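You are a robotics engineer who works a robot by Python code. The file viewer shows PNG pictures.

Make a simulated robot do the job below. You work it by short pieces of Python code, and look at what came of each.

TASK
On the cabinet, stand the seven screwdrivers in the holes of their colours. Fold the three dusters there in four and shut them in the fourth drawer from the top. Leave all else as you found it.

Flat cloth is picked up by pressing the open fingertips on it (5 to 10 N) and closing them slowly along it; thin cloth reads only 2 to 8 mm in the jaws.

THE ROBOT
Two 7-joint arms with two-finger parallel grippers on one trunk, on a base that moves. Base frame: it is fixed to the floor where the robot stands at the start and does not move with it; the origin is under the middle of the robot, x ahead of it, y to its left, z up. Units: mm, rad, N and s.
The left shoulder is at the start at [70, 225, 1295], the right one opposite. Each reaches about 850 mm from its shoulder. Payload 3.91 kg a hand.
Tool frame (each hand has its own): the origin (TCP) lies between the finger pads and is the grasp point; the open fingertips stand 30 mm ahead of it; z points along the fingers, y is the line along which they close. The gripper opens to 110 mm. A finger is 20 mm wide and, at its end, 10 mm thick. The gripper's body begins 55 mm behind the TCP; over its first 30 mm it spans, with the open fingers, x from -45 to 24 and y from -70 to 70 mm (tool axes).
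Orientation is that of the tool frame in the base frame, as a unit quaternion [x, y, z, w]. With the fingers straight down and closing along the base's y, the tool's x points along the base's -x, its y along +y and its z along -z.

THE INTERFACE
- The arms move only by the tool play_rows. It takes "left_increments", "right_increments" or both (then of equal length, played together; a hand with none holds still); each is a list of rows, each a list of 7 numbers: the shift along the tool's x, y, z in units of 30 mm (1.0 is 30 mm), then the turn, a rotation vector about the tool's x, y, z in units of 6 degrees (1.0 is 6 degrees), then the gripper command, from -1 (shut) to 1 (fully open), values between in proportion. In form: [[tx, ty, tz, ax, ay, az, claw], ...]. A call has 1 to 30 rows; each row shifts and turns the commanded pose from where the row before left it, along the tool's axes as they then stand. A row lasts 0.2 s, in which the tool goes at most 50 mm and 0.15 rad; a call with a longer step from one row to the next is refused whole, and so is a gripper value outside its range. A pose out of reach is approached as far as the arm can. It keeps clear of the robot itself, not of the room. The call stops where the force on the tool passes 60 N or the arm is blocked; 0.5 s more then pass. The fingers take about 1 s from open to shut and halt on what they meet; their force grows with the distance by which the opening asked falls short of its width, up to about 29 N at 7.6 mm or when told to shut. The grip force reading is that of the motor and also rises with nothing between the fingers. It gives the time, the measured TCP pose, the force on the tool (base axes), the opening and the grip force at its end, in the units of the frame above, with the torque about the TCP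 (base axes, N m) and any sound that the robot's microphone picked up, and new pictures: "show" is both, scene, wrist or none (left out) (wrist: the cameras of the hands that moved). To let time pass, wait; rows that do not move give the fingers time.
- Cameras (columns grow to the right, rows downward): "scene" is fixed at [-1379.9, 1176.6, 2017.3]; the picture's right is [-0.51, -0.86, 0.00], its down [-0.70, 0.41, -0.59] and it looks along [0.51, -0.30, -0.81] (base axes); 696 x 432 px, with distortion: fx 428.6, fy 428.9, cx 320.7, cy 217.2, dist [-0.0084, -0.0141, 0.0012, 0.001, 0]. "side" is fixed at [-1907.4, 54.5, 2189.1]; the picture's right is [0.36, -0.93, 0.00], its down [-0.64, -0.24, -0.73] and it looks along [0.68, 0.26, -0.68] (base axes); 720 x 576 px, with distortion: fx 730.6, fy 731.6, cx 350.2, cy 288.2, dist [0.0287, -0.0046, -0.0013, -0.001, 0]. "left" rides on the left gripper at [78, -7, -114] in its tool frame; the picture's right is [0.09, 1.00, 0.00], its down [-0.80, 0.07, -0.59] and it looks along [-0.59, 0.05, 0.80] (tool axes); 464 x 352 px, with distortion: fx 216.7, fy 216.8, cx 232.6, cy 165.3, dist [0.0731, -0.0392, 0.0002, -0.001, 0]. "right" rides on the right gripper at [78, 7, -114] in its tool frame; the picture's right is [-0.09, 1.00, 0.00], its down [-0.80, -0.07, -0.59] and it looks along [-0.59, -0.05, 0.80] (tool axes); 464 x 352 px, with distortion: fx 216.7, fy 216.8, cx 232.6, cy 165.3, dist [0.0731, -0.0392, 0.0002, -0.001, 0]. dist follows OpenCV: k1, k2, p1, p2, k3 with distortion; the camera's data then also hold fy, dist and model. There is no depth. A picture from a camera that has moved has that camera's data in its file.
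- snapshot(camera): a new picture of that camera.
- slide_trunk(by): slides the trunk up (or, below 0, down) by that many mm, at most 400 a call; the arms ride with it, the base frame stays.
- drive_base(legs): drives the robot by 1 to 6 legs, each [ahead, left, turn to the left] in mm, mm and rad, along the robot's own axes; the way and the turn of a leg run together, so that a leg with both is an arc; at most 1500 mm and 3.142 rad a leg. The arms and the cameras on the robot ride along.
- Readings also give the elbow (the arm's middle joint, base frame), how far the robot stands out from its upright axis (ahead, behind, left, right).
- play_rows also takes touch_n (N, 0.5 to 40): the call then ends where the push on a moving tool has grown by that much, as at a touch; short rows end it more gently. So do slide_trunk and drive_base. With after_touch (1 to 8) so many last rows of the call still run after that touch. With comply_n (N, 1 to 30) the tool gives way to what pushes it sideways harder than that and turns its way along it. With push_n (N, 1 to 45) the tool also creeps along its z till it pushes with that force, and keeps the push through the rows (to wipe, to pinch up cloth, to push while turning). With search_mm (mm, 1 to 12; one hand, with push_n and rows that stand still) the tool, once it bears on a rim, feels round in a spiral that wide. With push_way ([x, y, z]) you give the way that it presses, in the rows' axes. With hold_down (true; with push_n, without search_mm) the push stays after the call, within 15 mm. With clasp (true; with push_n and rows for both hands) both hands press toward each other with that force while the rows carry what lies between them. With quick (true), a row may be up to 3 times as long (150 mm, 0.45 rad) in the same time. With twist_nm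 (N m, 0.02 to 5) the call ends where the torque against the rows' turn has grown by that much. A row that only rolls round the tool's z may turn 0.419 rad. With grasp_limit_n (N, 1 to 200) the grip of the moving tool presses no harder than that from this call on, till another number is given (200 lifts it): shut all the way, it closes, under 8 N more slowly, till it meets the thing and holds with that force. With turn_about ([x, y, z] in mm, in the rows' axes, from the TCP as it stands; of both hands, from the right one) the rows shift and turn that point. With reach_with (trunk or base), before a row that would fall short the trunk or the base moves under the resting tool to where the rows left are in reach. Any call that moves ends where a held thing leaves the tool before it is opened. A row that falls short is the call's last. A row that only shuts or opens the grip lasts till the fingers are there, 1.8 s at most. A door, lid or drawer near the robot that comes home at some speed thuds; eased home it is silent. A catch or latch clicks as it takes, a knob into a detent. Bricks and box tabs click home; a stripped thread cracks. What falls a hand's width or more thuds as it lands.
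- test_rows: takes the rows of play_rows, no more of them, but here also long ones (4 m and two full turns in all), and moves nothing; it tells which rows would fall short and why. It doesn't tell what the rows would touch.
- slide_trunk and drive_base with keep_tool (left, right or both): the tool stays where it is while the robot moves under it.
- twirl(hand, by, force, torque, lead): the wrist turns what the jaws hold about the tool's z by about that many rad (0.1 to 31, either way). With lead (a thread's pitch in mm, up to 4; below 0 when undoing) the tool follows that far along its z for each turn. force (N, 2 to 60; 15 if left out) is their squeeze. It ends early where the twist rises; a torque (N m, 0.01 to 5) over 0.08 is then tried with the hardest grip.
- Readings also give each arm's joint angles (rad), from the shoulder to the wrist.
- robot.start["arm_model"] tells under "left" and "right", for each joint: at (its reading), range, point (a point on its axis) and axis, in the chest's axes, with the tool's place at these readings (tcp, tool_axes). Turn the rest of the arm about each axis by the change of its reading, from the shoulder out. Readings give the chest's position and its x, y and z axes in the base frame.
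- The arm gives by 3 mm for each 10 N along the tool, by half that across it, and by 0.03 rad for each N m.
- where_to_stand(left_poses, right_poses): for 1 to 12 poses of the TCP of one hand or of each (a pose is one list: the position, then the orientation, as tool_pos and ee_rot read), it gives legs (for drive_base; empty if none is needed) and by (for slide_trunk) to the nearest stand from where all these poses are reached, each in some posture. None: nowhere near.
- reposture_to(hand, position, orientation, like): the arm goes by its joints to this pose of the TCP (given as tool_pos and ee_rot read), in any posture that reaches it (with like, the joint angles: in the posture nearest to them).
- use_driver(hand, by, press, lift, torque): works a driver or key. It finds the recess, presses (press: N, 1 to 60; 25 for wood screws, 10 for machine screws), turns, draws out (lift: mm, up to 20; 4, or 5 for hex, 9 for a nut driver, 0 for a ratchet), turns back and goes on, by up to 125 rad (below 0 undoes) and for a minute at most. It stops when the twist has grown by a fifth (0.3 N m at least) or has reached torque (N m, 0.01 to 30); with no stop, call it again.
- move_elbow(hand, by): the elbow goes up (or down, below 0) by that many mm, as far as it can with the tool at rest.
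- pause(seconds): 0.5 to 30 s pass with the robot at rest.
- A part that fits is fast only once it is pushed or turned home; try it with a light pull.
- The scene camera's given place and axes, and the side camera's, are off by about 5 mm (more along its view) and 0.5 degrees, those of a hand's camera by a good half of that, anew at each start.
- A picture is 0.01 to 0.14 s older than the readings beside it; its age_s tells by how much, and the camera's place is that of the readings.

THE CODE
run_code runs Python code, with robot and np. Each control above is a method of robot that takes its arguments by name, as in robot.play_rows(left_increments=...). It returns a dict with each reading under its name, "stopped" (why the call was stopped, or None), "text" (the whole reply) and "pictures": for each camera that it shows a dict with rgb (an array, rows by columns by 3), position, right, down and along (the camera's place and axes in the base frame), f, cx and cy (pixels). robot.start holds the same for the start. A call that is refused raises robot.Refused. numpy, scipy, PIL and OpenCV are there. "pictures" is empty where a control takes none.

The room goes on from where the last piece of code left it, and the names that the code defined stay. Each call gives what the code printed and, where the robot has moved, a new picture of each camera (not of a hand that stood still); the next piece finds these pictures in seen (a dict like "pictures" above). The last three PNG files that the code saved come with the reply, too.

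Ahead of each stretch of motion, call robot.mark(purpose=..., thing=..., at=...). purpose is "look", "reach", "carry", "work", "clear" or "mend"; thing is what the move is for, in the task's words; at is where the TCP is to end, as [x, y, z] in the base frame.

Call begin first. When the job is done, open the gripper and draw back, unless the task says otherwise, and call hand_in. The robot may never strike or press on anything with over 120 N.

Request:
begin()

```text
The code runs in /workdir/runs/start0.
time_s: 0.0
left_tool_pos: [319.4, 196.7, 822.9]
left_ee_rot: [0.0, 1.0, 0.0, -0.001]
left_ft_force: [0.0, 0.0, 0.0]
left_moment: [0.0, 0.0, 0.0]
left_opening: 109.8
left_grip_force: 0.1
left_joint angles: [-0.442, 0.049, -0.103, 2.066, -0.002, -1.621, 0.115]
left_elbow: [-40.0, 237.0, 1015.0]
right_tool_pos: [353.8, -123.9, 742.1]
right_ee_rot: [0.001, 1.0, -0.001, -0.002]
right_ft_force: [0.0, 0.0, 0.0]
right_moment: [0.0, 0.0, 0.0]
right_opening: 109.8
right_grip_force: 0.1
right_joint angles: [-0.223, 0.009, -0.393, 1.66, 0.572, -1.428, -0.182]
right_elbow: [21.0, -220.0, 998.0]
trunk travel left (down, up): [-790.0, 150.0]
robot x, y, heading: [1.8, -1.5, 0.001]
stands out: [400.0, 260.0, 290.0, 280.0]
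chest position: [2.2, 0.4, 1294.5]
chest axes: [[1.0, 0.0, -0.0017], [0.0, 1.0, -0.0003], [0.0017, 0.0003, 1.0]]
at 0 s; pictures: scene, right, left, side
```

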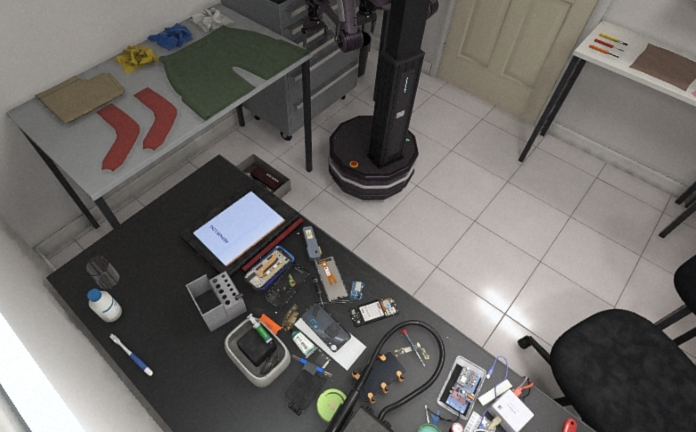

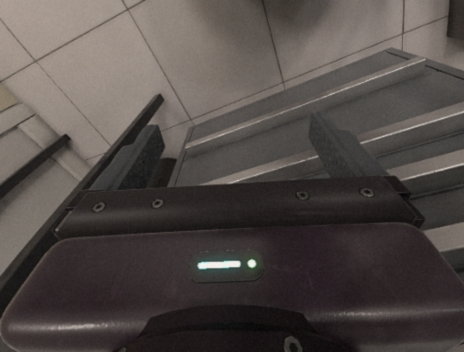

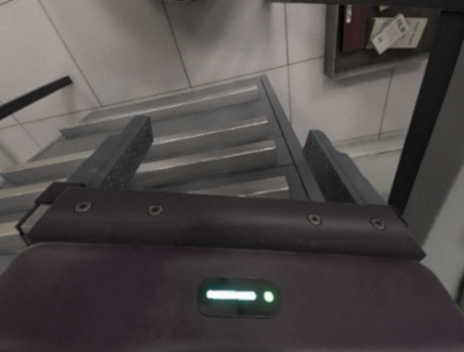

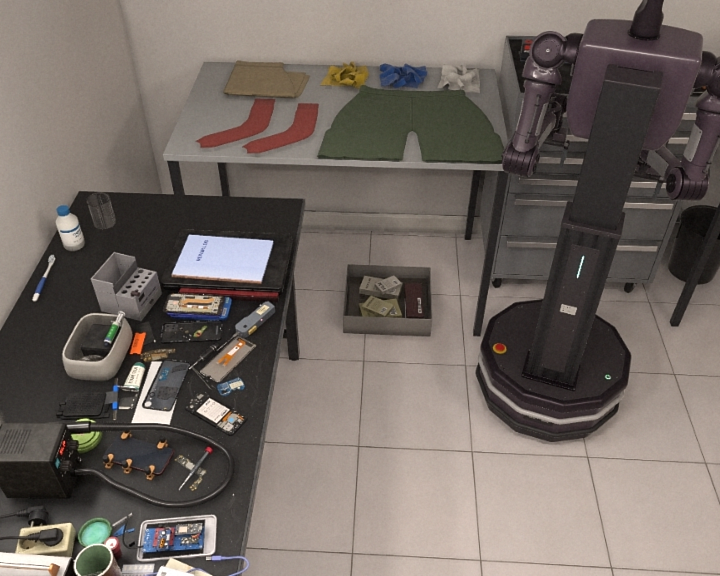

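```python
import numpy as np, cv2, json
from PIL import Image
print(robot.start.keys())
print(robot.start['arm_model'])
for k,v in robot.start['pictures'].items():
    print(k,{a:b for a,b in v.items() if a!='rgb'})
def save(pic,name,scale=2,crop=None):
    im=pic['rgb'] if isinstance(pic,dict) else pic
    im=np.asarray(im)
    if crop is not None:
        im=im[crop[1]:crop[3],crop[0]:crop[2]]
    im=cv2.resize(im,None,fx=scale,fy=scale,interpolation=cv2.INTER_CUBIC)
    Image.fromarray(im).save(name)
P=robot.start['pictures']
save(P['side'],'a.png',4,(460,0,720,340))
save(P['scene'],'b.png',4,(180,0,460,210))
save(P['scene'],'c.png',5,(520,0,696,180))
```

```text
dict_keys(['stopped', 'text', 'time_s', 'left_tool_pos', 'left_ee_rot', 'left_ft_force', 'left_moment', 'left_opening', 'left_grip_force', 'left_joint angles', 'left_elbow', 'right_tool_pos', 'right_ee_rot', 'right_ft_force', 'right_moment', 'right_opening', 'right_grip_force', 'right_joint angles', 'right_elbow', 'trunk travel left (down, up)', 'robot x, y, heading', 'stands out', 'chest position', 'chest axes', 'pictures', 'arm_model'])
{'left': {'at': [-0.44209, 0.04817, -0.10245, 2.06664, -0.00157, -1.62193, 0.11554], 'range': [[-1.15192, 2.96706], [-0.40143, 2.56563], [-2.56563, 2.56563], [0.03491, 2.51327], [-1.46608, 1.46608], [-2.00713, 2.00713], [-3.00197, 3.00197]], 'point': [[67.8, 154.6, 0.4], [67.8, 224.6, 0.4], [29.4, 229.0, -80.9], [-42.0, 237.1, -279.3], [241.8, 204.8, -284.2], [316.2, 196.3, -280.2], [316.3, 196.3, -335.2]], 'axis': [[0.0, -1.0, -0.0003], [0.9046, 0.0001, -0.4263], [0.4258, -0.0484, 0.9035], [-0.1129, -0.9936, 0.0], [-0.0526, 0.006, 0.9986], [-0.1144, -0.9934, -0.0001], [-0.0018, 0.0001, 1.0]], 'slides': [False, False, False, False, False, False, False], 'tcp': [316.5, 196.3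, -470.2], 'tool_axes': [[-1.0, -0.0008, -0.0018], [-0.0008, 1.0, -0.0001], [0.0018, -0.0001, -1.0]]}, 'right': {'at': [-0.22358, 0.00908, -0.3934, 1.65946, 0.57317, -1.42768, -0.18082], 'range': [[-1.15192, 2.96706], [-0.40143, 2.56563], [-2.56563, 2.56563], [0.03491, 2.51327], [-1.46608, 1.46608], [-2.00713, 2.00713], [-3.00197, 3.00197]], 'point': [[67.8, -155.4, 0.3], [67.8, -225.4, 0.2], [48.0, -226.2, -87.6], [19.7, -220.3, -296.5], [278.1, -110.8, -350.4], [351.1, -124.2, -361.0], [351.1, -124.3, -416.0]], 'axis': [[0.0, -1.0, -0.0003], [-0.9755, -0.0001, 0.2201], [-0.2201, -0.0088, -0.9754], [0.3758, -0.9236, -0.0765], [-0.1396, 0.0252, -0.9899], [-0.1811, -0.9835, 0.0005], [0.0007, -0.0006, -1.0]], 'slides': [False, False, False, False, False, False, False], 'tcp': [351.2, -124.4, -551.0], 'tool_axes': [[-1.0, 0.0014, -0.0007], [0.0014, 1.0, -0.0006], [0.0007, -0.0006, -1.0]]}}
scene {'position': array([-1379.9,  1176.6,  2017.3]), 'right': array([-0.5098, -0.8603,  0.    ]), 'down': array([-0.6957,  0.4122, -0.5883]), 'along': array([ 0.5061, -0.2999, -0.8087]), 'f': 428.6, 'cx': 320.7, 'cy': 217.2, 'fy': 428.9, 'dist': array([-0.0084, -0.0141,  0.0012,  0.001 ,  0.    ]), 'model': 'radial', 'age_s': 0.057}
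right {'position': array([ 275.8, -117.5,  856.4]), 'right': array([ 0.0902,  0.9959, -0.0026]), 'down': array([ 0.8026, -0.0711,  0.5922]), 'along': array([ 0.5897, -0.0554, -0.8058]), 'f': 216.7, 'cx': 232.6, 'cy': 165.3, 'fy': 216.8, 'dist': array([ 0.0731, -0.0392,  0.0002, -0.001 ,  0.    ]), 'model': 'radial', 'age_s': 0.037}
left {'position': array([241.1, 189.9, 936.4]), 'right': array([-0.0882,  0.9961, -0.0018]), 'down': array([0.8022, 0.0721, 0.5927]), 'along': array([ 0.5905,  0.0507, -0.8054]), 'f': 216.7, 'cx': 232.6, 'cy': 165.3, 'fy': 216.8, 'dist': array([ 0.0731, -0.0392,  0.0002, -0.001 ,  0.    ]), 'model': 'radial', 'age_s': 0.015}
side {'position': array([-1907.4,    54.5,  2189.1]), 'right': array([ 0.3571, -0.9341,  0.    ]), 'down': array([-0.6356, -0.243 , -0.7328]), 'along': array([ 0.6844,  0.2617, -0.6805]), 'f': 730.6, 'cx': 350.2, 'cy': 288.2, 'fy': 731.6, 'dist': array([ 0.0287, -0.0046, -0.0013, -0.001 ,  0.    ]), 'model': 'radial', 'age_s': 0.102}
at 0 s; pictures: a.png, b.png, c.png
```

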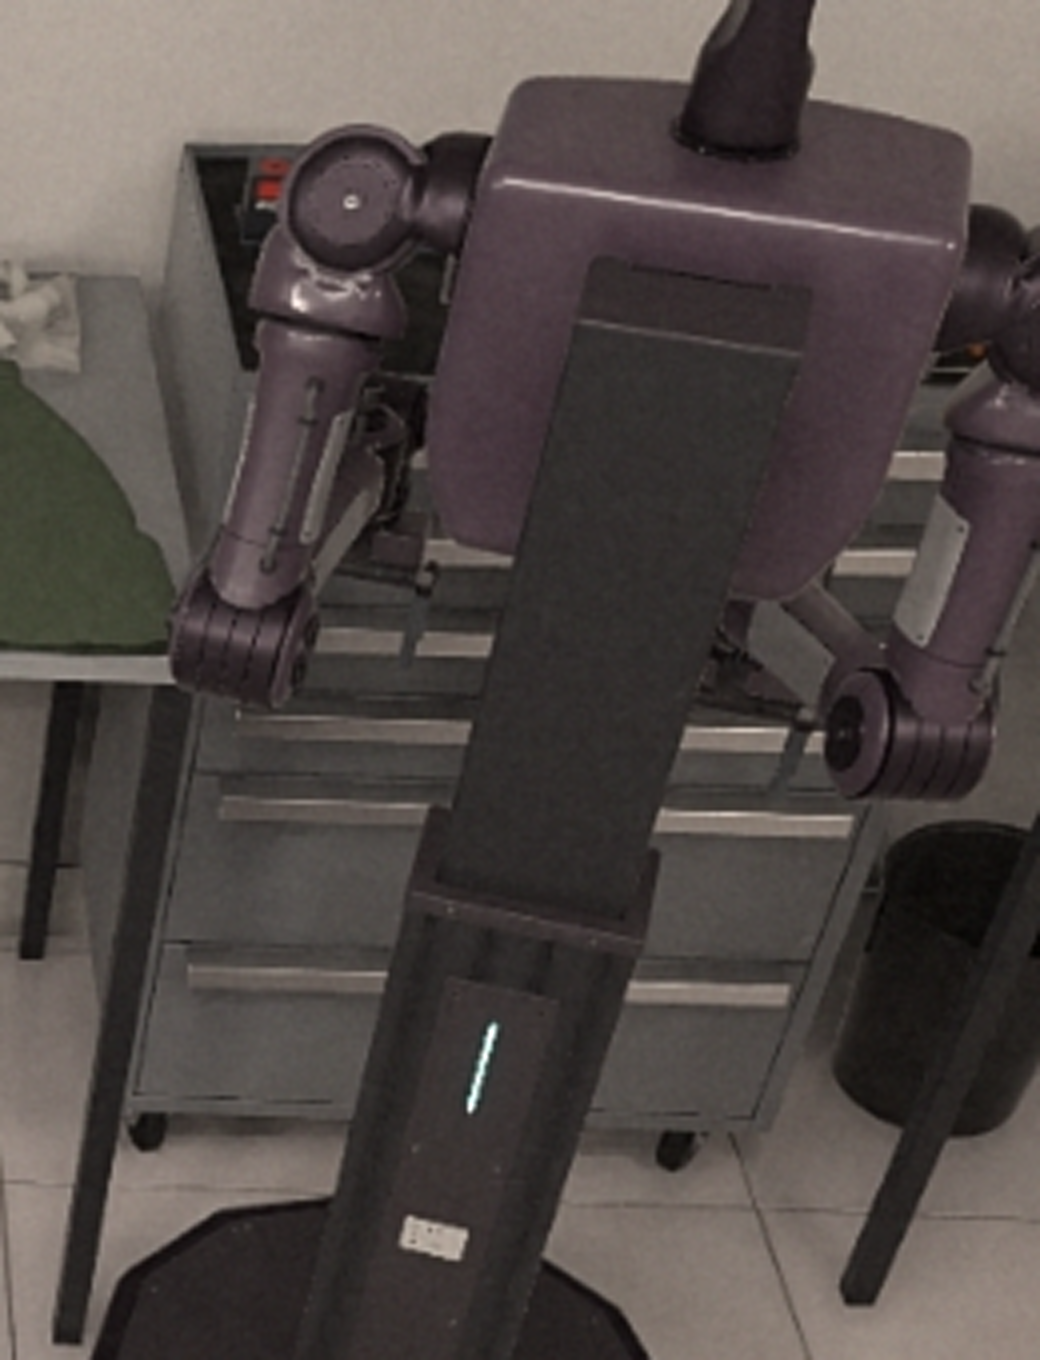

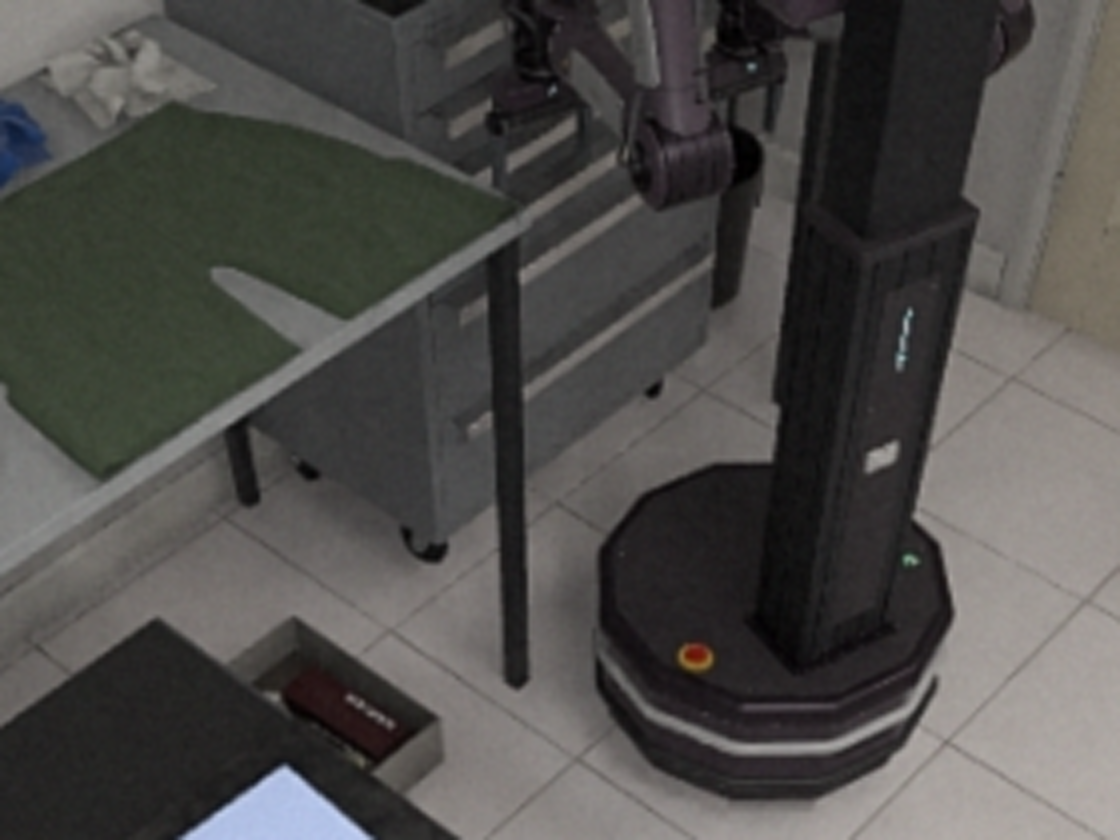

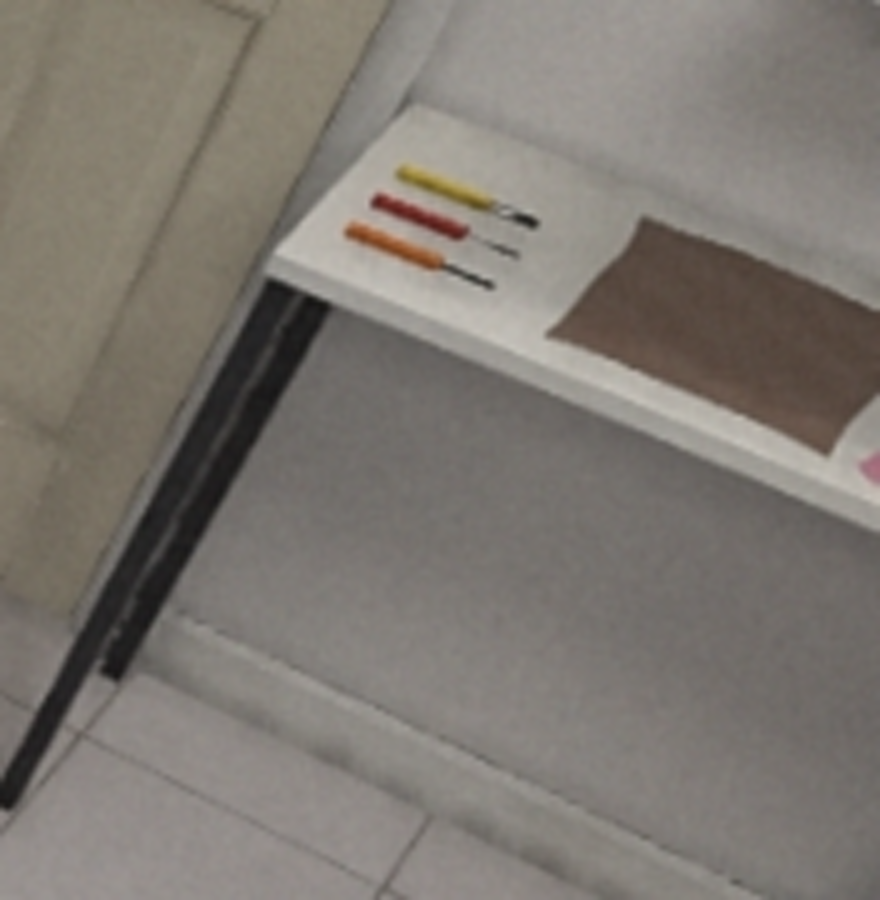

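```python
from scipy.spatial.transform import Rotation as Rot
def Kd(p):
    return np.array([[p['f'],0,p['cx']],[0,p.get('fy',p['f']),p['cy']],[0,0,1.]]),np.array(p.get('dist',np.zeros(5)),float)
def Rc(p): return np.array([p['right'],p['down'],p['along']],float).T
def ray(p,uv):
    K,d=Kd(p)
    n=cv2.undistortPointsIter(np.array([[uv]],float),K,d,None,None,(3,50,1e-9))[0,0]
    v=Rc(p)@np.array([n[0],n[1],1.]); return np.array(p['position'],float),v/np.linalg.norm(v)
def onz(p,uv,z):
    o,v=ray(p,uv); return o+v*(z-o[2])/v[2]
def onplane(p,uv,p0,n):
    o,v=ray(p,uv); return o+v*np.dot(np.array(p0)-o,n)/np.dot(v,n)
def proj(p,X):
    X=np.atleast_2d(np.array(X,float)); K,d=Kd(p)
    c=(X-np.array(p['position']))@Rc(p)
    uv,_=cv2.projectPoints(c,np.zeros(3),np.zeros(3),K,d); return uv[:,0,:].squeeze()
def tri(*obs):
    A=np.zeros((3,3));b=np.zeros(3);rs=[]
    for p,uv in obs:
        o,v=ray(p,uv);M=np.eye(3)-np.outer(v,v);A+=M;b+=M@o;rs.append((o,M))
    X=np.linalg.solve(A,b)
    return X,[float(np.linalg.norm(M@(X-o))) for o,M in rs]
np.set_printoptions(precision=1,suppress=True,linewidth=160)
S,D=P['scene'],P['side']
print('FLb',tri((S,(289.2,136.2)),(D,(493.5,279))))
print('FRb',tri((S,(357,86)),(D,(652.5,281))))
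print('FLt',tri((S,(279.2,5)),(D,(520,94))))
print('table corner',tri((S,(310.5,52)),(D,(506,164))))
print('table leg',onz(S,(309,171),0),onz(D,(477,335),0))
for z in (950,1000,1050): print(z,onz(D,(506,36),z),onz(D,(520,94),z))
print('right leg',onz(D,(674,326),0))
print('white table legs',onz(S,(521.5,161),0),onz(S,(543,135),0))
for uv in [(0+100,100)]: pass
print('tile',onz(D,(492,295),0),onz(D,(700,305),0), onz(D,(250,440),0),onz(D,(710,458),0))
```

```text
FLb (array([481. , 309.3,  90.3]), [3.3467606894904227, 3.3467606894902495])
FRb (array([ 638.9, -313.6,  141.6]), [0.3721656190582983, 0.3721656190582355])
FLt (array([435.8, 328.4, 973.6]), [3.8733705168951222, 3.8733705168951675])
table corner (array([184.5, 304.1, 854.8]), [5.633552531713867, 5.633552531714202])
table leg [230.6 308.2  -0. ] [216.4 307.5   0. ]
950 [915.7 477.8 950. ] [472.8 333.3 950. ]
1000 [ 801.8  460.7 1000. ] [ 376.7  322.  1000. ]
1050 [ 687.9  443.6 1050. ] [ 280.7  310.8 1050. ]
right leg [ 558.4 -442.8    0. ]
white table legs [-391.2 -914.1    0. ] [ -292.  -1221.9    -0. ]
tile [474.1 303.6   0. ] [ 728.6 -538.8    0. ] [-582.5  946.6    0. ] [ -72.1 -594.1    0. ]
at 0 s; pictures: none, as the robot has not moved
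```

```python
def grid(pic,name,scale=3,crop=None,step=20,gain=1.0,pts=None):
    im=np.asarray(pic['rgb'] if isinstance(pic,dict) else pic)
    if crop is None: crop=(0,0,im.shape[1],im.shape[0])
    x0,y0,x1,y1=crop
    im=im[y0:y1,x0:x1].astype(float)
    im=(255*np.clip(im*gain/255,0,1)**(0.8 if gain>1 else 1)).astype(np.uint8)
    im=cv2.resize(im,None,fx=scale,fy=scale,interpolation=cv2.INTER_CUBIC)
    im=np.ascontiguousarray(im)
    f=lambda x,o:int(round((x-o+0.5)*scale-0.5))
    for x in range((x0+step-1)//step*step,x1,step):
        cv2.line(im,(f(x,x0),0),(f(x,x0),8),(255,255,0),1);cv2.putText(im,str(x),(f(x,x0)-10,20),0,0.38,(255,255,0),1)
        for y in range((y0+step-1)//step*step,y1,step):
            cv2.circle(im,(f(x,x0),f(y,y0)),1,(0,255,255),-1)
    for y in range((y0+step-1)//step*step,y1,step):
        cv2.line(im,(0,f(y,y0)),(8,f(y,y0)),(255,255,0),1);cv2.putText(im,str(y),(10,f(y,y0)+4),0,0.38,(255,255,0),1)
    if pts is not None:
        for q in np.atleast_2d(pts):
            if np.all(np.abs(q)<5000): cv2.drawMarker(im,(f(q[0],x0),f(q[1],y0)),(255,0,255),cv2.MARKER_CROSS,9,1)
    Image.fromarray(im).save(name)
grid(P['left'],'a.png',3,(0,0,464,240),gain=1.4)
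grid(P['right'],'b.png',3,(0,0,464,240),gain=1.4)
```

```text
at 0 s; pictures: a.png, b.png
```

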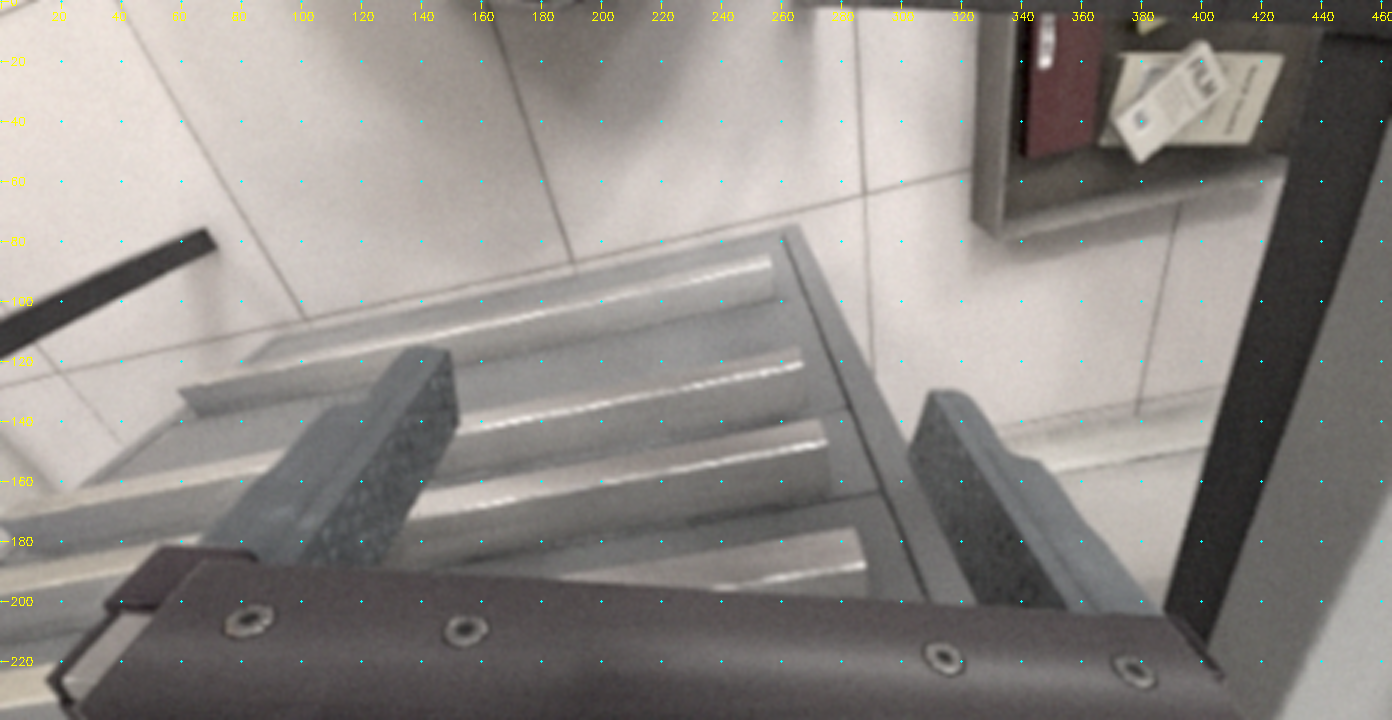

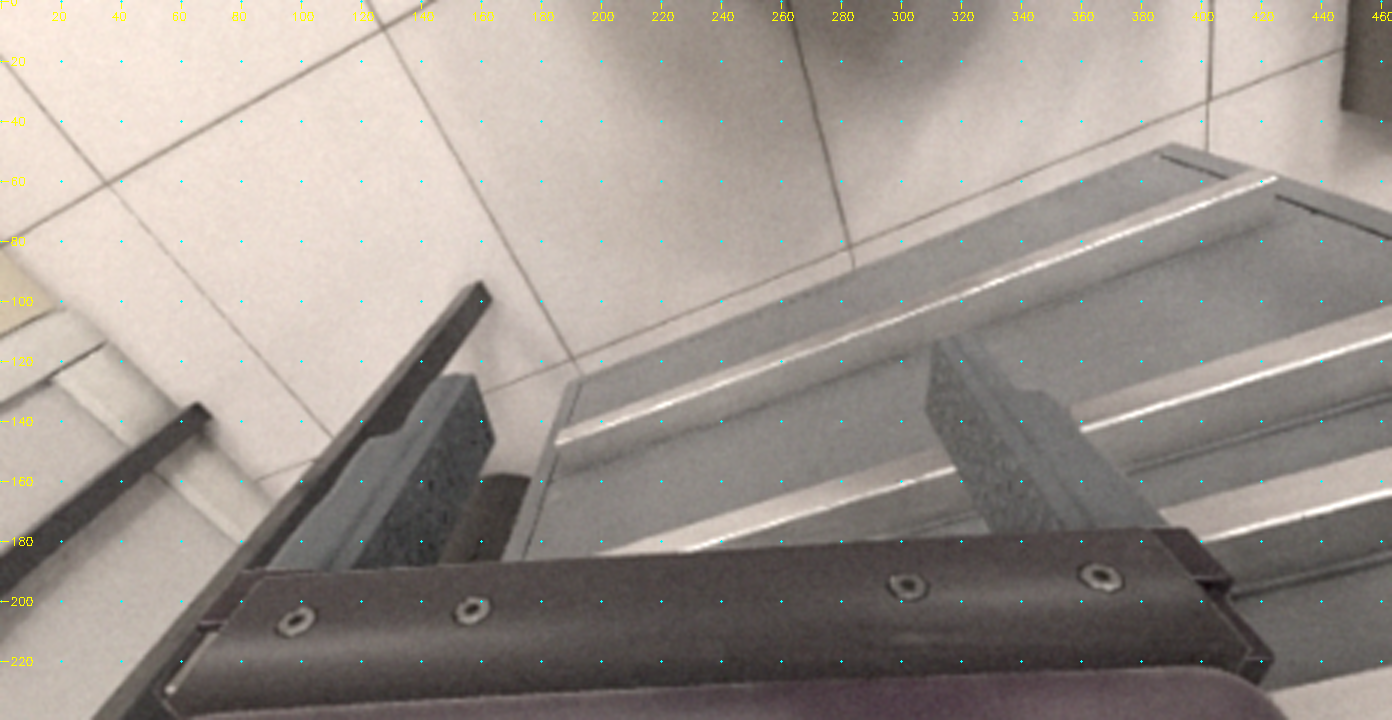

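```python
L,Rr=P['left'],P['right']
a=tri((L,(266,75)),(Rr,(391,47.5)),(D,(491.5,280)));print(a)
b=tri((L,(91,112)),(Rr,(188,127)),(D,(652.5,282)));print(b)
print(np.degrees(np.arctan2(b[0][0]-a[0][0],a[0][1]-b[0][1])),np.linalg.norm(a[0]-b[0]))
a=tri((L,(256,87)),(Rr,(425,59)),(D,(507,241.5)));print(a)
b=tri((L,(60,130)),(Rr,(185,147)),(D,(657,246.5)));print(b)
print(np.degrees(np.arctan2(b[0][0]-a[0][0],a[0][1]-b[0][1])),np.linalg.norm(a[0]-b[0]))
print(tri((L,(266.5,121)),(D,(515,199))),tri((L,(275,146.5)),(D,(519.5,179))))
for pp,q in ((L,[(0,128),(323,57)]),(Rr,[(165,129),(446,16)]),(Rr,[(5,78),(143,1)])):
    a,b=[onz(pp,u,0) for u in q];print(a,b,np.degrees(np.arctan2(a[0]-b[0],b[1]-a[1])))
print('legs',onz(Rr,(161,96),0),onz(Rr,(68,137),0),onz(L,(70,79),0))
```

```text
(array([425.2, 319.3, 134.3]), [5.170894802841188, 6.333132433523755, 9.649607265035696])
(array([ 613.9, -309. ,  153.7]), [3.950315523866916, 5.067403064734789, 3.731940947354111])
16.71633178111147 656.2345882758926
(array([409.1, 270.3, 354.3]), [5.105947973880723, 2.3470683771250336, 6.878795569442226])
(array([ 572.9, -273. ,  364.8]), [5.949359115442525, 7.118183954553709, 1.995561346012407])
16.77507920013956 567.5850686554182
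(array([409.7, 272.4, 560.7]), [4.784028333049906, 4.784028333050149]) (array([409.6, 272. , 651.4]), [2.6269884483524018, 2.6269884483524644])
[ 810.2 -841.1    0. ] [379.9 550.8   0. ] 17.182448422394113
[ 682.2 -450.7    0. ] [372.7 557.8   0. ] 17.057649221296895
[ 429.2 -977.7    0. ] [ 251.2 -394.8    0. ] 16.98255755556047
legs [ 541.1 -426.1    0. ] [ 686.4 -877.7    0. ] [ 554.2 -445.     0. ]
at 0 s; pictures: none, as the robot has not moved
```

```python
from scipy.spatial.transform import Slerp
TH=np.radians(17.0)
A=Rot.from_euler('z',TH).as_matrix()
def W(u,v=None,z=None):
    q=np.array([u,v,z],float) if v is not None else np.array(u,float)
    return q@A.T
def U(X): return np.array(X,float)@A
st=dict(robot.start)
claw={'left':1.0,'right':1.0}
def upd(r):
    for k,v in r.items():
        if k not in('pictures','text'): st[k]=v
    return r
def pose(h): return np.array(st[h+'_tool_pos'],float),Rot.from_quat(st[h+'_ee_rot'])
def ori(z,x):
    "tool z and approximate tool x, in room axes"
    z=np.array(z,float);z/=np.linalg.norm(z);x=np.array(x,float);x-=z*(x@z);x/=np.linalg.norm(x)
    return Rot.from_matrix(A@np.array([x,np.cross(z,x),z]).T)
def down(yaw=0,tilt=0,roll=0):
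    "fingers down; yaw about vertical (deg), tilt: fingers lean ahead, roll: fingers lean left"
    R0=Rot.from_quat([0,1,0,0])
    return Rot.from_euler('z',TH+np.radians(yaw))*Rot.from_euler('y',-np.radians(tilt))*Rot.from_euler('x',np.radians(roll))*R0
def cl(mm): return float(np.clip(mm/55.-1,-1,1))
def dense(h,wps,v,w,start=None,rnd=True):
    p0,R0=start if start is not None else pose(h)
    ps=[p0];Rs=[R0];cs=[claw[h]];T=[0]
    for wp in wps:
        p=ps[-1] if wp[0] is None else np.array(wp[0],float)
        R=Rs[-1] if len(wp)<2 or wp[1] is None else wp[1]
        c=cs[-1] if len(wp)<3 or wp[2] is None else wp[2]
        vv=v if len(wp)<4 else wp[3]
        t=max(np.linalg.norm(p-ps[-1])/vv,(R*Rs[-1].inv()).magnitude()/w,1e-3 if abs(c-cs[-1])<1e-6 else 1.0)
        ps.append(p);Rs.append(R);cs.append(c);T.append(T[-1]+t)
    return np.array(T),np.array(ps),Rot.concatenate(Rs),np.array(cs)
def sample(d,n,ease=True):
    T,ps,Rs,cs=d
    s=np.arange(1,n+1)/n
    if ease and n>=5:
        wt=np.ones(n);wt[0]=wt[-1]=0.5; s=np.cumsum(wt)/wt.sum()
    t=np.clip(s*T[-1],0,T[-1])
    Pp=np.array([np.interp(t,T,ps[:,i]) for i in range(3)]).T
    return Pp,Slerp(T,Rs)(t),np.interp(t,T,cs)
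def torows(p,R,Pp,RR,cc):
    rows=[]
    for i in range(len(Pp)):
        d=R.inv().apply(Pp[i]-p)/30;a=(R.inv()*RR[i]).as_rotvec()/np.radians(6)
        rows.append([float(x) for x in (*d,*a,np.clip(cc[i],-1,1))]);p,R=Pp[i],RR[i]
    return rows
def plan(left=None,right=None,v=42,w=0.135,n=None,starts={}):
    ds={h:dense(h,x,v,w,starts.get(h)) for h,x in(('left',left),('right',right)) if x}
    m=max(d[0][-1] for d in ds.values())
    N=int(np.ceil(m-1e-6)); N=max(N,1)
    if N>=4: N+=1
    if n: N=max(N,n)
    out={}
    for h,d in ds.items():
        out[h+'_increments']=torows(d[1][0],d[2][0],*sample(d,N))
    return out
def rep(r,hs=('left','right')):
    s=f"t={r['time_s']} stop={r['stopped']}"
    for h in hs:
        if h+'_tool_pos' in r:
            Rm=A.T@Rot.from_quat(r[h+'_ee_rot']).as_matrix()
            s+=f"\n {h}: U={U(r[h+'_tool_pos'])} z={np.round(Rm[:,2],2).tolist()} x={np.round(Rm[:,0],2).tolist()} F={U(r[h+'_ft_force'])} open={r[h+'_opening']} grip={r[h+'_grip_force']} q={np.round(r[h+'_joint angles'],2).tolist()} elb={U(r[h+'_elbow']).round()}"
    ex=[l for l in r['text'].split('\n') if not any(l.startswith(k) for k in('time_s','left_','right_','trunk tr','robot x','stands','chest'))]
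    print(s,'\n ',' | '.join(ex))
pics={}
def play(rows,hold=0,quiet=False,**kw):
    rows={k:[list(x) for x in v] for k,v in rows.items()}
    for k in rows:
        rows[k]+= [[0,0,0,0,0,0,rows[k][-1][6]]]*hold
    N=len(next(iter(rows.values())))
    nch=int(np.ceil(N/30));sz=int(np.ceil(N/nch))
    for i in range(0,N,sz):
        r=upd(robot.play_rows(**{k:v[i:i+sz] for k,v in rows.items()},**kw))
        for k,v in rows.items(): claw[k.split('_')[0]]=v[i:i+sz][-1][6]
        if r['stopped']: break
    if not quiet: rep(r,[k.split('_')[0] for k in rows])
    return r
def move(left=None,right=None,v=42,w=0.135,n=None,hold=0,**kw):
    return play(plan(left,right,v,w,n),hold,**kw)
def test(left=None,right=None,starts={}):
    rows=plan(left,right,v=70,w=0.25)
    r=robot.test_rows(**rows);print(r['text']);return r
def mark(p,t,at): robot.mark(purpose=p,thing=t,at=[float(x) for x in at])
def snap(c):
    r=robot.snapshot(camera=c);return r['pictures'][c]
def base():
    x,y,h=st['robot x, y, heading'];return U([x,y,0])[:2],np.degrees(h-TH)
print(U(pose('left')[0]),U(pose('right')[0]))
r=test(left=[([330,197,1130],down(-17,15))],right=[([330,-160,1130],down(-17,15))])
print(r.keys())
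```

```text
[363.   94.7 822.9] [ 302.1 -221.9  742.1]
left hand would fall short: row 2, 3, 4, 5, 6, 7 (row 2: the arm would meet the robot's body; short by 43.0 mm and 0.035 rad; the last pose is in reach with the trunk moved by -100.0 mm; with reach_with the robot looks for a place from which the rows are in reach)
right hand would fall short: row 4, 5, 6, 7 (row 4: joint 5, 7 at its end (1 is at the shoulder); short by 10.0 mm and 0.017 rad; the last pose is in reach with the trunk moved by -200.0 mm; with reach_with the robot looks for a place from which the rows are in reach)
dict_keys(['stopped', 'text', 'left hand would fall short', 'right hand would fall short', 'pictures'])
at 0 s; pictures: scene, side
```

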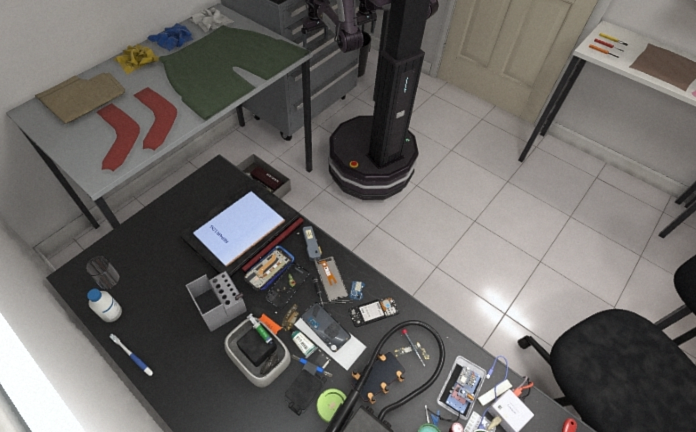

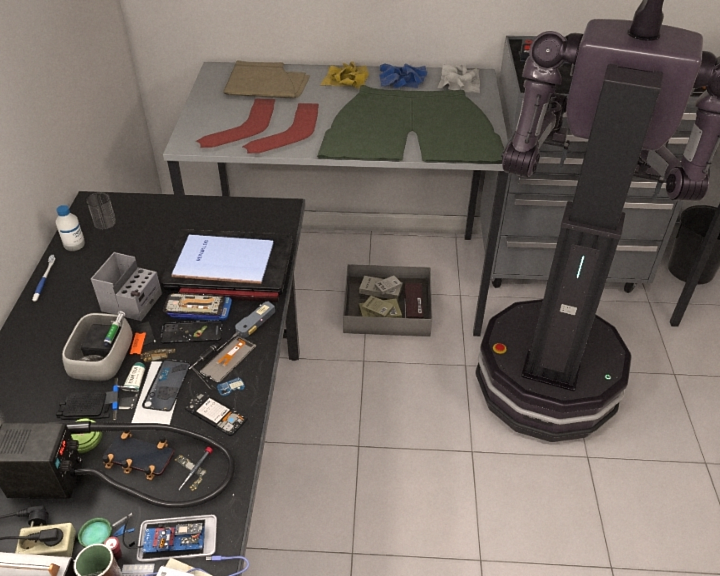

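```python
from scipy.optimize import least_squares
AM=robot.start['arm_model']
def rotm(a,t):
    K=np.array([[0,-a[2],a[1]],[a[2],0,-a[0]],[-a[1],a[0],0]]);return np.eye(3)+np.sin(t)*K+(1-np.cos(t))*K@K
MD={h:dict(at=np.array(AM[h]['at']),pt=np.array(AM[h]['point']),ax=np.array([np.array(a)/np.linalg.norm(a) for a in AM[h]['axis']]),tcp=np.array(AM[h]['tcp']),R=np.array(AM[h]['tool_axes']).T,rng=np.array(AM[h]['range'])) for h in AM}
def fk(h,q):
    m=MD[h];R=np.eye(3);t=np.zeros(3);pts=[];axs=[]
    for i in range(7):
        pts.append(R@m['pt'][i]+t);axs.append(R@m['ax'][i])
        Ri=rotm(m['ax'][i],q[i]-m['at'][i]);t=t+R@(m['pt'][i]-Ri@m['pt'][i]);R=R@Ri
    return R@m['tcp']+t,R@m['R'],np.array(pts),np.array(axs)
def chest():
    return np.array(st['chest position'],float),np.array(st['chest axes'],float).T
def mkchest(u,v,z,yaw=0): return W(u,v,z),Rot.from_euler('z',TH+np.radians(yaw)).as_matrix()
def ik(h,p,R,q0=None,ch=None,reg=0.5):
    c,C=ch if ch is not None else chest()
    pc=C.T@(np.array(p)-c);Rcx=C.T@R.as_matrix();m=MD[h]
    if q0 is None:q0=np.array(st[h+'_joint angles'])
    lo,hi=m['rng'][:,0]+0.02,m['rng'][:,1]-0.02
    mid=(lo+hi)/2;half=(hi-lo)/2
    def f(q):
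        a,b,_,_=fk(h,q)
        return np.r_[a-pc,200*Rot.from_matrix(Rcx.T@b).as_rotvec(),reg*(q-q0),1.5*((q-mid)/half)**6]
    s=least_squares(f,np.clip(q0,lo+1e-3,hi-1e-3),bounds=(lo,hi),max_nfev=60)
    q=s.x;a,b,pts,_=fk(h,q)
    return q,float(np.linalg.norm(s.fun[:6])),float(np.min(np.minimum(q-lo,hi-q))),(pts@C.T+c)
def showik(h,p,R,**k):
    q,e,mg,pts=ik(h,p,R,**k);print(h,np.round(q,2).tolist(),'err %.1f margin %.2f'%(e,mg),'elb',U(pts[3]).round(),'wr',U(pts[5]).round());return q
for h in('left','right'):
    a,b,pts,_=fk(h,st[h+'_joint angles']);c,C=chest();print(C@a+c,st[h+'_tool_pos'])
ch=mkchest(0,-147,1445)
for z in(1100,1200,1280):
  for u in(400,500,600):
    for t in(0,25):
      print(z,u,t,end=' ');showik('left',W(u,30,z),down(0,t),ch=ch)
```

```text
[318.  196.6 823.5] [319.4, 196.7, 822.9]
[ 352.9 -124.1  743.3] [353.8, -123.9, 742.1]
1100 400 0 left [-0.08, 0.01, -0.14, 2.11, 0.0, -1.99, 0.14] err 9.2 margin 0.00 elb [  64.   78. 1145.] wr [ 393.   31. 1285.]
1100 400 25 left [-0.32, 0.22, -0.23, 2.31, 0.06, -1.53, 0.26] err 0.0 margin 0.19 elb [  -5.  139. 1160.] wr [ 320.   30. 1272.]
1100 500 0 left [0.26, -0.03, -0.11, 1.73, 0.0, -1.99, 0.11] err 0.9 margin 0.00 elb [ 165.   67. 1161.] wr [ 499.   30. 1290.]
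1100 500 25 left [0.0, 0.09, -0.19, 1.99, 0.04, -1.56, 0.16] err 0.0 margin 0.43 elb [  89.  100. 1146.] wr [ 420.   30. 1272.]
1100 600 0 left [0.59, -0.04, -0.1, 1.27, 0.06, -1.86, 0.04] err 0.0 margin 0.13 elb [ 251.   63. 1207.] wr [ 600.   30. 1290.]
1100 600 25 left [0.31, 0.02, -0.14, 1.62, -0.02, -1.49, 0.16] err 0.0 margin 0.40 elb [ 179.   81. 1166.] wr [ 520.   30. 1272.]
1200 400 0 left [-0.09, 0.01, -0.14, 2.33, -0.0, -1.99, 0.14] err 59.6 margin 0.00 elb [  61.   79. 1145.] wr [ 352.   37. 1354.]
1200 400 25 left [-0.12, 0.15, -0.21, 2.45, 0.04, -1.88, 0.22] err 0.0 margin 0.04 elb [  52.  118. 1148.] wr [ 320.   30. 1372.]
1200 500 0 left [0.27, -0.03, -0.11, 1.93, 0.0, -1.99, 0.11] err 51.6 margin 0.00 elb [ 168.   67. 1162.] wr [ 468.   34. 1360.]
1200 500 25 left [0.18, 0.07, -0.18, 2.12, 0.06, -1.85, 0.13] err 0.0 margin 0.14 elb [ 140.   94. 1154.] wr [ 420.   30. 1372.]
1200 600 0 left [0.67, -0.06, -0.07, 1.4, 0.0, -1.99, 0.09] err 22.3 margin 0.00 elb [ 270.   60. 1223.] wr [ 594.   31. 1379.]
1200 600 25 left [0.45, 0.01, -0.15, 1.73, 0.07, -1.74, 0.08] err 0.0 margin 0.24 elb [ 216.   78. 1184.] wr [ 520.   30. 1372.]
1280 400 0 left [-0.06, 0.01, -0.14, 2.47, -0.0, -1.99, 0.14] err 100.4 margin 0.00 elb [  71.   77. 1145.] wr [ 322.   41. 1401.]
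1280 400 25 left [0.03, 0.08, -0.19, 2.49, 0.0, -1.99, 0.2] err 30.2 margin 0.00 elb [  98.   98. 1147.] wr [ 318.   33. 1425.]
1280 500 0 left [0.33, -0.04, -0.1, 2.04, -0.0, -1.99, 0.11] err 90.1 margin 0.00 elb [ 184.   65. 1168.] wr [ 446.   36. 1414.]
1280 500 25 left [0.32, 0.02, -0.15, 2.17, 0.0, -1.99, 0.15] err 15.5 margin 0.00 elb [ 181.   80. 1167.] wr [ 411.   32. 1439.]
1280 600 0 left [0.74, -0.06, -0.07, 1.47, 0.0, -1.99, 0.09] err 59.0 margin 0.00 elb [ 286.   58. 1239.] wr [ 584.   31. 1440.]
1280 600 25 left [0.61, -0.0, -0.14, 1.76, 0.07, -1.93, 0.08] err 0.0 margin 0.06 elb [ 256.   75. 1211.] wr [ 520.   30. 1452.]
at 0 s; pictures: none, as the robot has not moved
```

```python
def bestik(h,p,R,ch=None,n=12,seed=0):
    rs=np.random.RandomState(seed);m=MD[h];out=[]
    c,C=ch if ch is not None else chest()
    pc=C.T@(np.array(p)-c);Rcx=C.T@R.as_matrix()
    lo,hi=m['rng'][:,0]+0.02,m['rng'][:,1]-0.02;mid=(lo+hi)/2;half=(hi-lo)/2
    def f(q):
        a,b,_,_=fk(h,q)
        return np.r_[a-pc,200*Rot.from_matrix(Rcx.T@b).as_rotvec(),3*((q-mid)/half)**5]
    for i in range(n):
        q0=np.clip(np.array([0.3,0.6,0,1.7,0,-1.2,0])+rs.randn(7)*np.array([.5,.5,.7,.3,.6,.6,1.5]),lo+.01,hi-.01)
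        s=least_squares(f,q0,bounds=(lo,hi),max_nfev=40)
        out.append((s.cost,s.x,np.linalg.norm(s.fun[:6])))
    out.sort(key=lambda x:x[0]);q=out[0][1];pts=fk(h,q)[2]@C.T+c
    print(h,np.round(q,2).tolist(),'err %.1f margin %.2f'%(out[0][2],np.min(np.minimum(q-lo,hi-q))),'elb',U(pts[3]).round(),'wr',U(pts[5]).round())
    return q
for z in(1020,1100,1200,1280):
  for u in(450,600):
      print(z,u,end=' ');bestik('left',W(u,0,z),down(0,0),ch=ch,n=4)
```

```text
1020 450 left [0.06, 0.04, -0.28, 1.75, 0.23, -1.81, 0.05] err 0.1 margin 0.18 elb [ 107.   83. 1147.] wr [ 450.   -0. 1210.]
1020 600 left [0.7, -0.02, -0.02, 0.87, -1.0, -1.58, 1.03] err 0.0 margin 0.36 elb [ 276.   71. 1229.] wr [ 600.   -0. 1210.]
1100 450 left [0.1, -0.02, -0.2, 1.91, 0.0, -1.99, 0.2] err 6.9 margin 0.00 elb [ 119.   68. 1149.] wr [ 445.    1. 1286.]
1100 600 left [0.61, -0.06, -0.2, 1.24, 0.25, -1.85, -0.04] err 0.1 margin 0.13 elb [ 255.   56. 1211.] wr [ 600.   -0. 1290.]
1200 450 left [0.11, -0.02, -0.2, 2.13, 0.0, -1.99, 0.2] err 57.5 margin 0.00 elb [ 120.   67. 1149.] wr [ 409.    8. 1356.]
1200 600 left [0.68, -0.09, -0.11, 1.38, 0.0, -1.99, 0.14] err 20.7 margin 0.00 elb [ 272.   48. 1226.] wr [ 595.    1. 1379.]
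1280 450 left [0.15, -0.03, -0.2, 2.25, 0.0, -1.99, 0.2] err 97.1 margin 0.00 elb [ 134.   64. 1152.] wr [ 385.   13. 1406.]
1280 600 left [0.76, -0.1, -0.11, 1.44, 0.0, -1.99, 0.14] err 57.4 margin 0.00 elb [ 288.   46. 1243.] wr [ 586.    2. 1441.]
at 0 s; pictures: none, as the robot has not moved
```

```python
dz=-150
test(left=[(W(410,70,1080+dz),down(-8,20)),(W(450,0,1240+dz),down(-5,30))],right=[(W(370,-270,1060+dz),down(-10,20)),(W(430,-320,1240+dz),down(-5,30))])
test(left=[(W(410,70,1080+dz),down(-8,20)),(W(470,0,1220+dz),down(-5,25))],right=[(W(370,-270,1060+dz),down(-10,20)),(W(450,-320,1220+dz),down(-5,25))])
```

```text
every row is in reach
every row is in reach
at 0 s; pictures: scene, side
```

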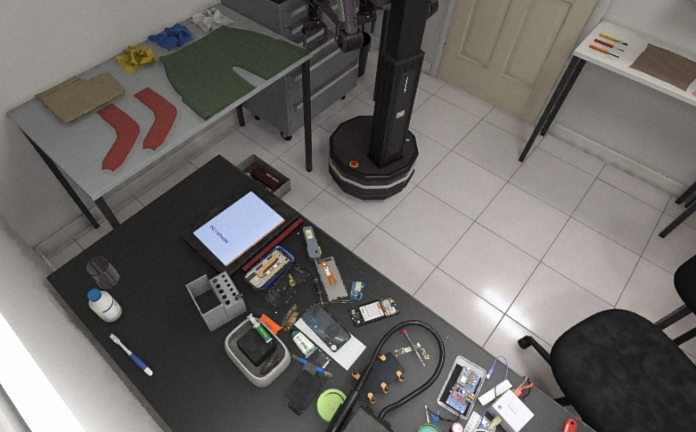

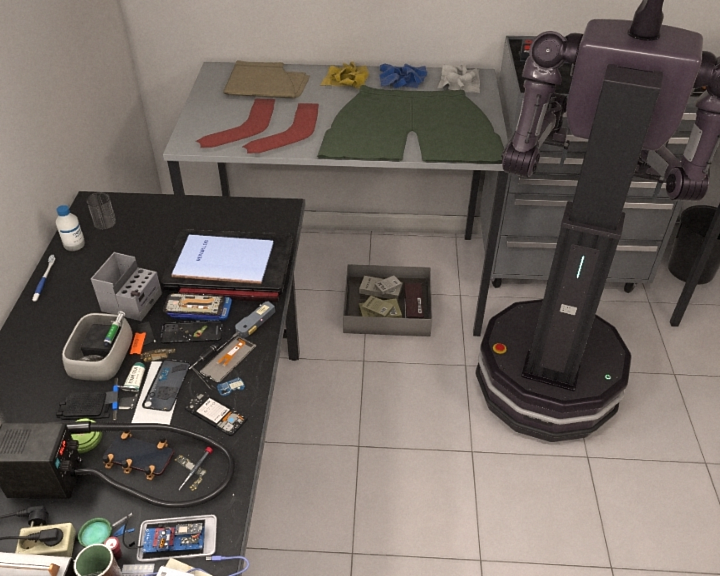

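```python
mark('look','cabinet top',W(460,0,1235))
r=upd(robot.slide_trunk(by=150));rep(r)
r=move(left=[(W(405,70,1085),down(-8,20)),(W(460,0,1235),down(-5,27))],right=[(W(370,-270,1060),down(-10,20)),(W(450,-320,1235),down(-5,27))])
print(st['chest position'],st['trunk travel left (down, up)'])
```

```text
t=2.4 stop=None
 left: U=[363.   94.8 972.5] z=[-0.0, -0.0, -1.0] x=[-0.96, 0.29, 0.0] F=[ 1.2 -1.  -0.4] open=109.8 grip=0.0 q=[-0.44, 0.05, -0.1, 2.07, -0.01, -1.62, 0.12] elb=[  30.  239. 1165.]
 right: U=[ 303.  -221.8  891.6] z=[-0.0, -0.0, -1.0] x=[-0.96, 0.29, 0.0] F=[-0.5  0.3 -1.7] open=109.8 grip=0.1 q=[-0.22, 0.01, -0.39, 1.66, 0.56, -1.43, -0.17] elb=[ -43. -217. 1148.] 
  
t=7.9 stop=None
 left: U=[ 455.6    3.5 1228.2] z=[0.45, -0.04, -0.89] x=[-0.89, 0.08, -0.45] F=[ 1.   0.5 -1.8] open=109.8 grip=0.1 q=[0.18, 0.27, -0.46, 2.34, 0.06, -2.02, 0.65] elb=[ 221.  242. 1161.]
 right: U=[ 447.4 -320.2 1235.8] z=[0.45, -0.04, -0.89] x=[-0.89, 0.08, -0.46] F=[ 0.7 -1.2  1. ] open=109.8 grip=0.0 q=[1.47, 0.91, -1.33, 1.99, -1.42, -0.35, 2.38] elb=[ 126. -509. 1429.] 
  left hand out of reach, approached as far as the arm can: row 11 (row 11: joint 6 at its end (1 is at the shoulder); short by 9.0 mm and 0.0 rad) | left joints allow a turn about the tool's z of: [0.0, -2.443] | right joints allow a turn about the tool's z of: [0.524, -5.411]
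[4.8, -0.8, 1444.4] [-940.0, 0.0]
at 8 s; pictures: scene, right, left, side
```

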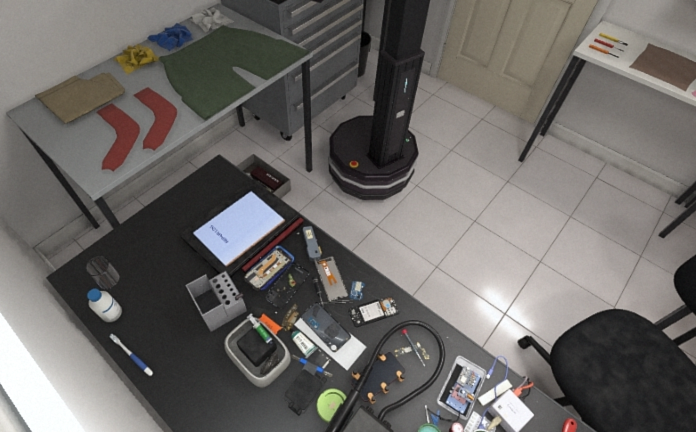

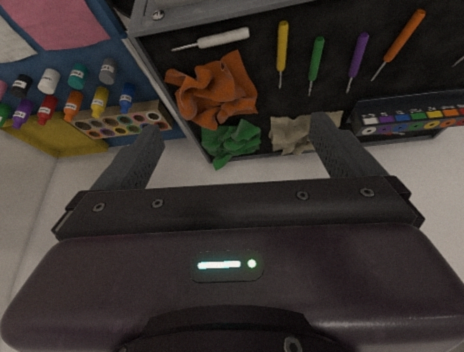

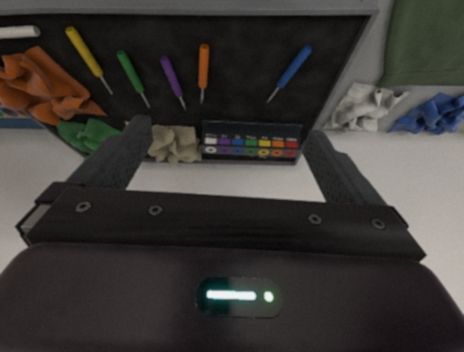

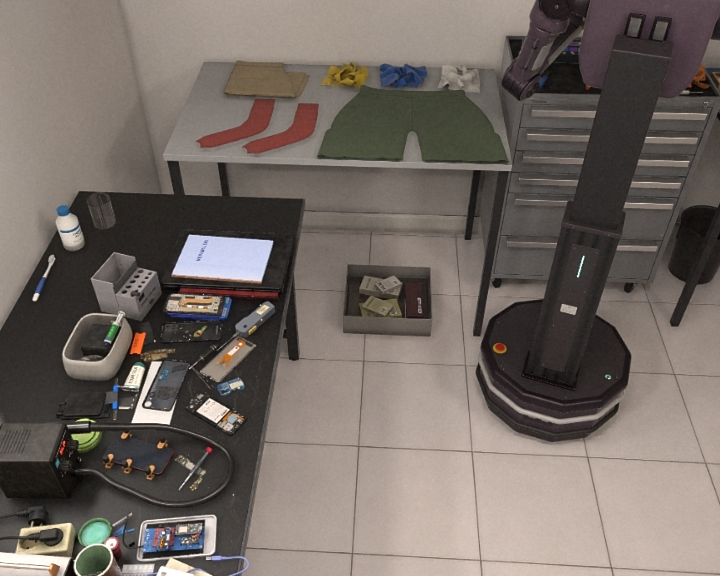

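```python
L1,R1=seen['left'],seen['right'];D1=seen['side']
grid(L1,'a.png',3,(0,0,464,200),gain=1.8)
grid(R1,'b.png',3,(0,0,464,200),gain=1.8)
grid(D1,'c.png',5,(490,10,720,300),gain=1.5)
```

```text
at 8 s; pictures: a.png, b.png, c.png
```

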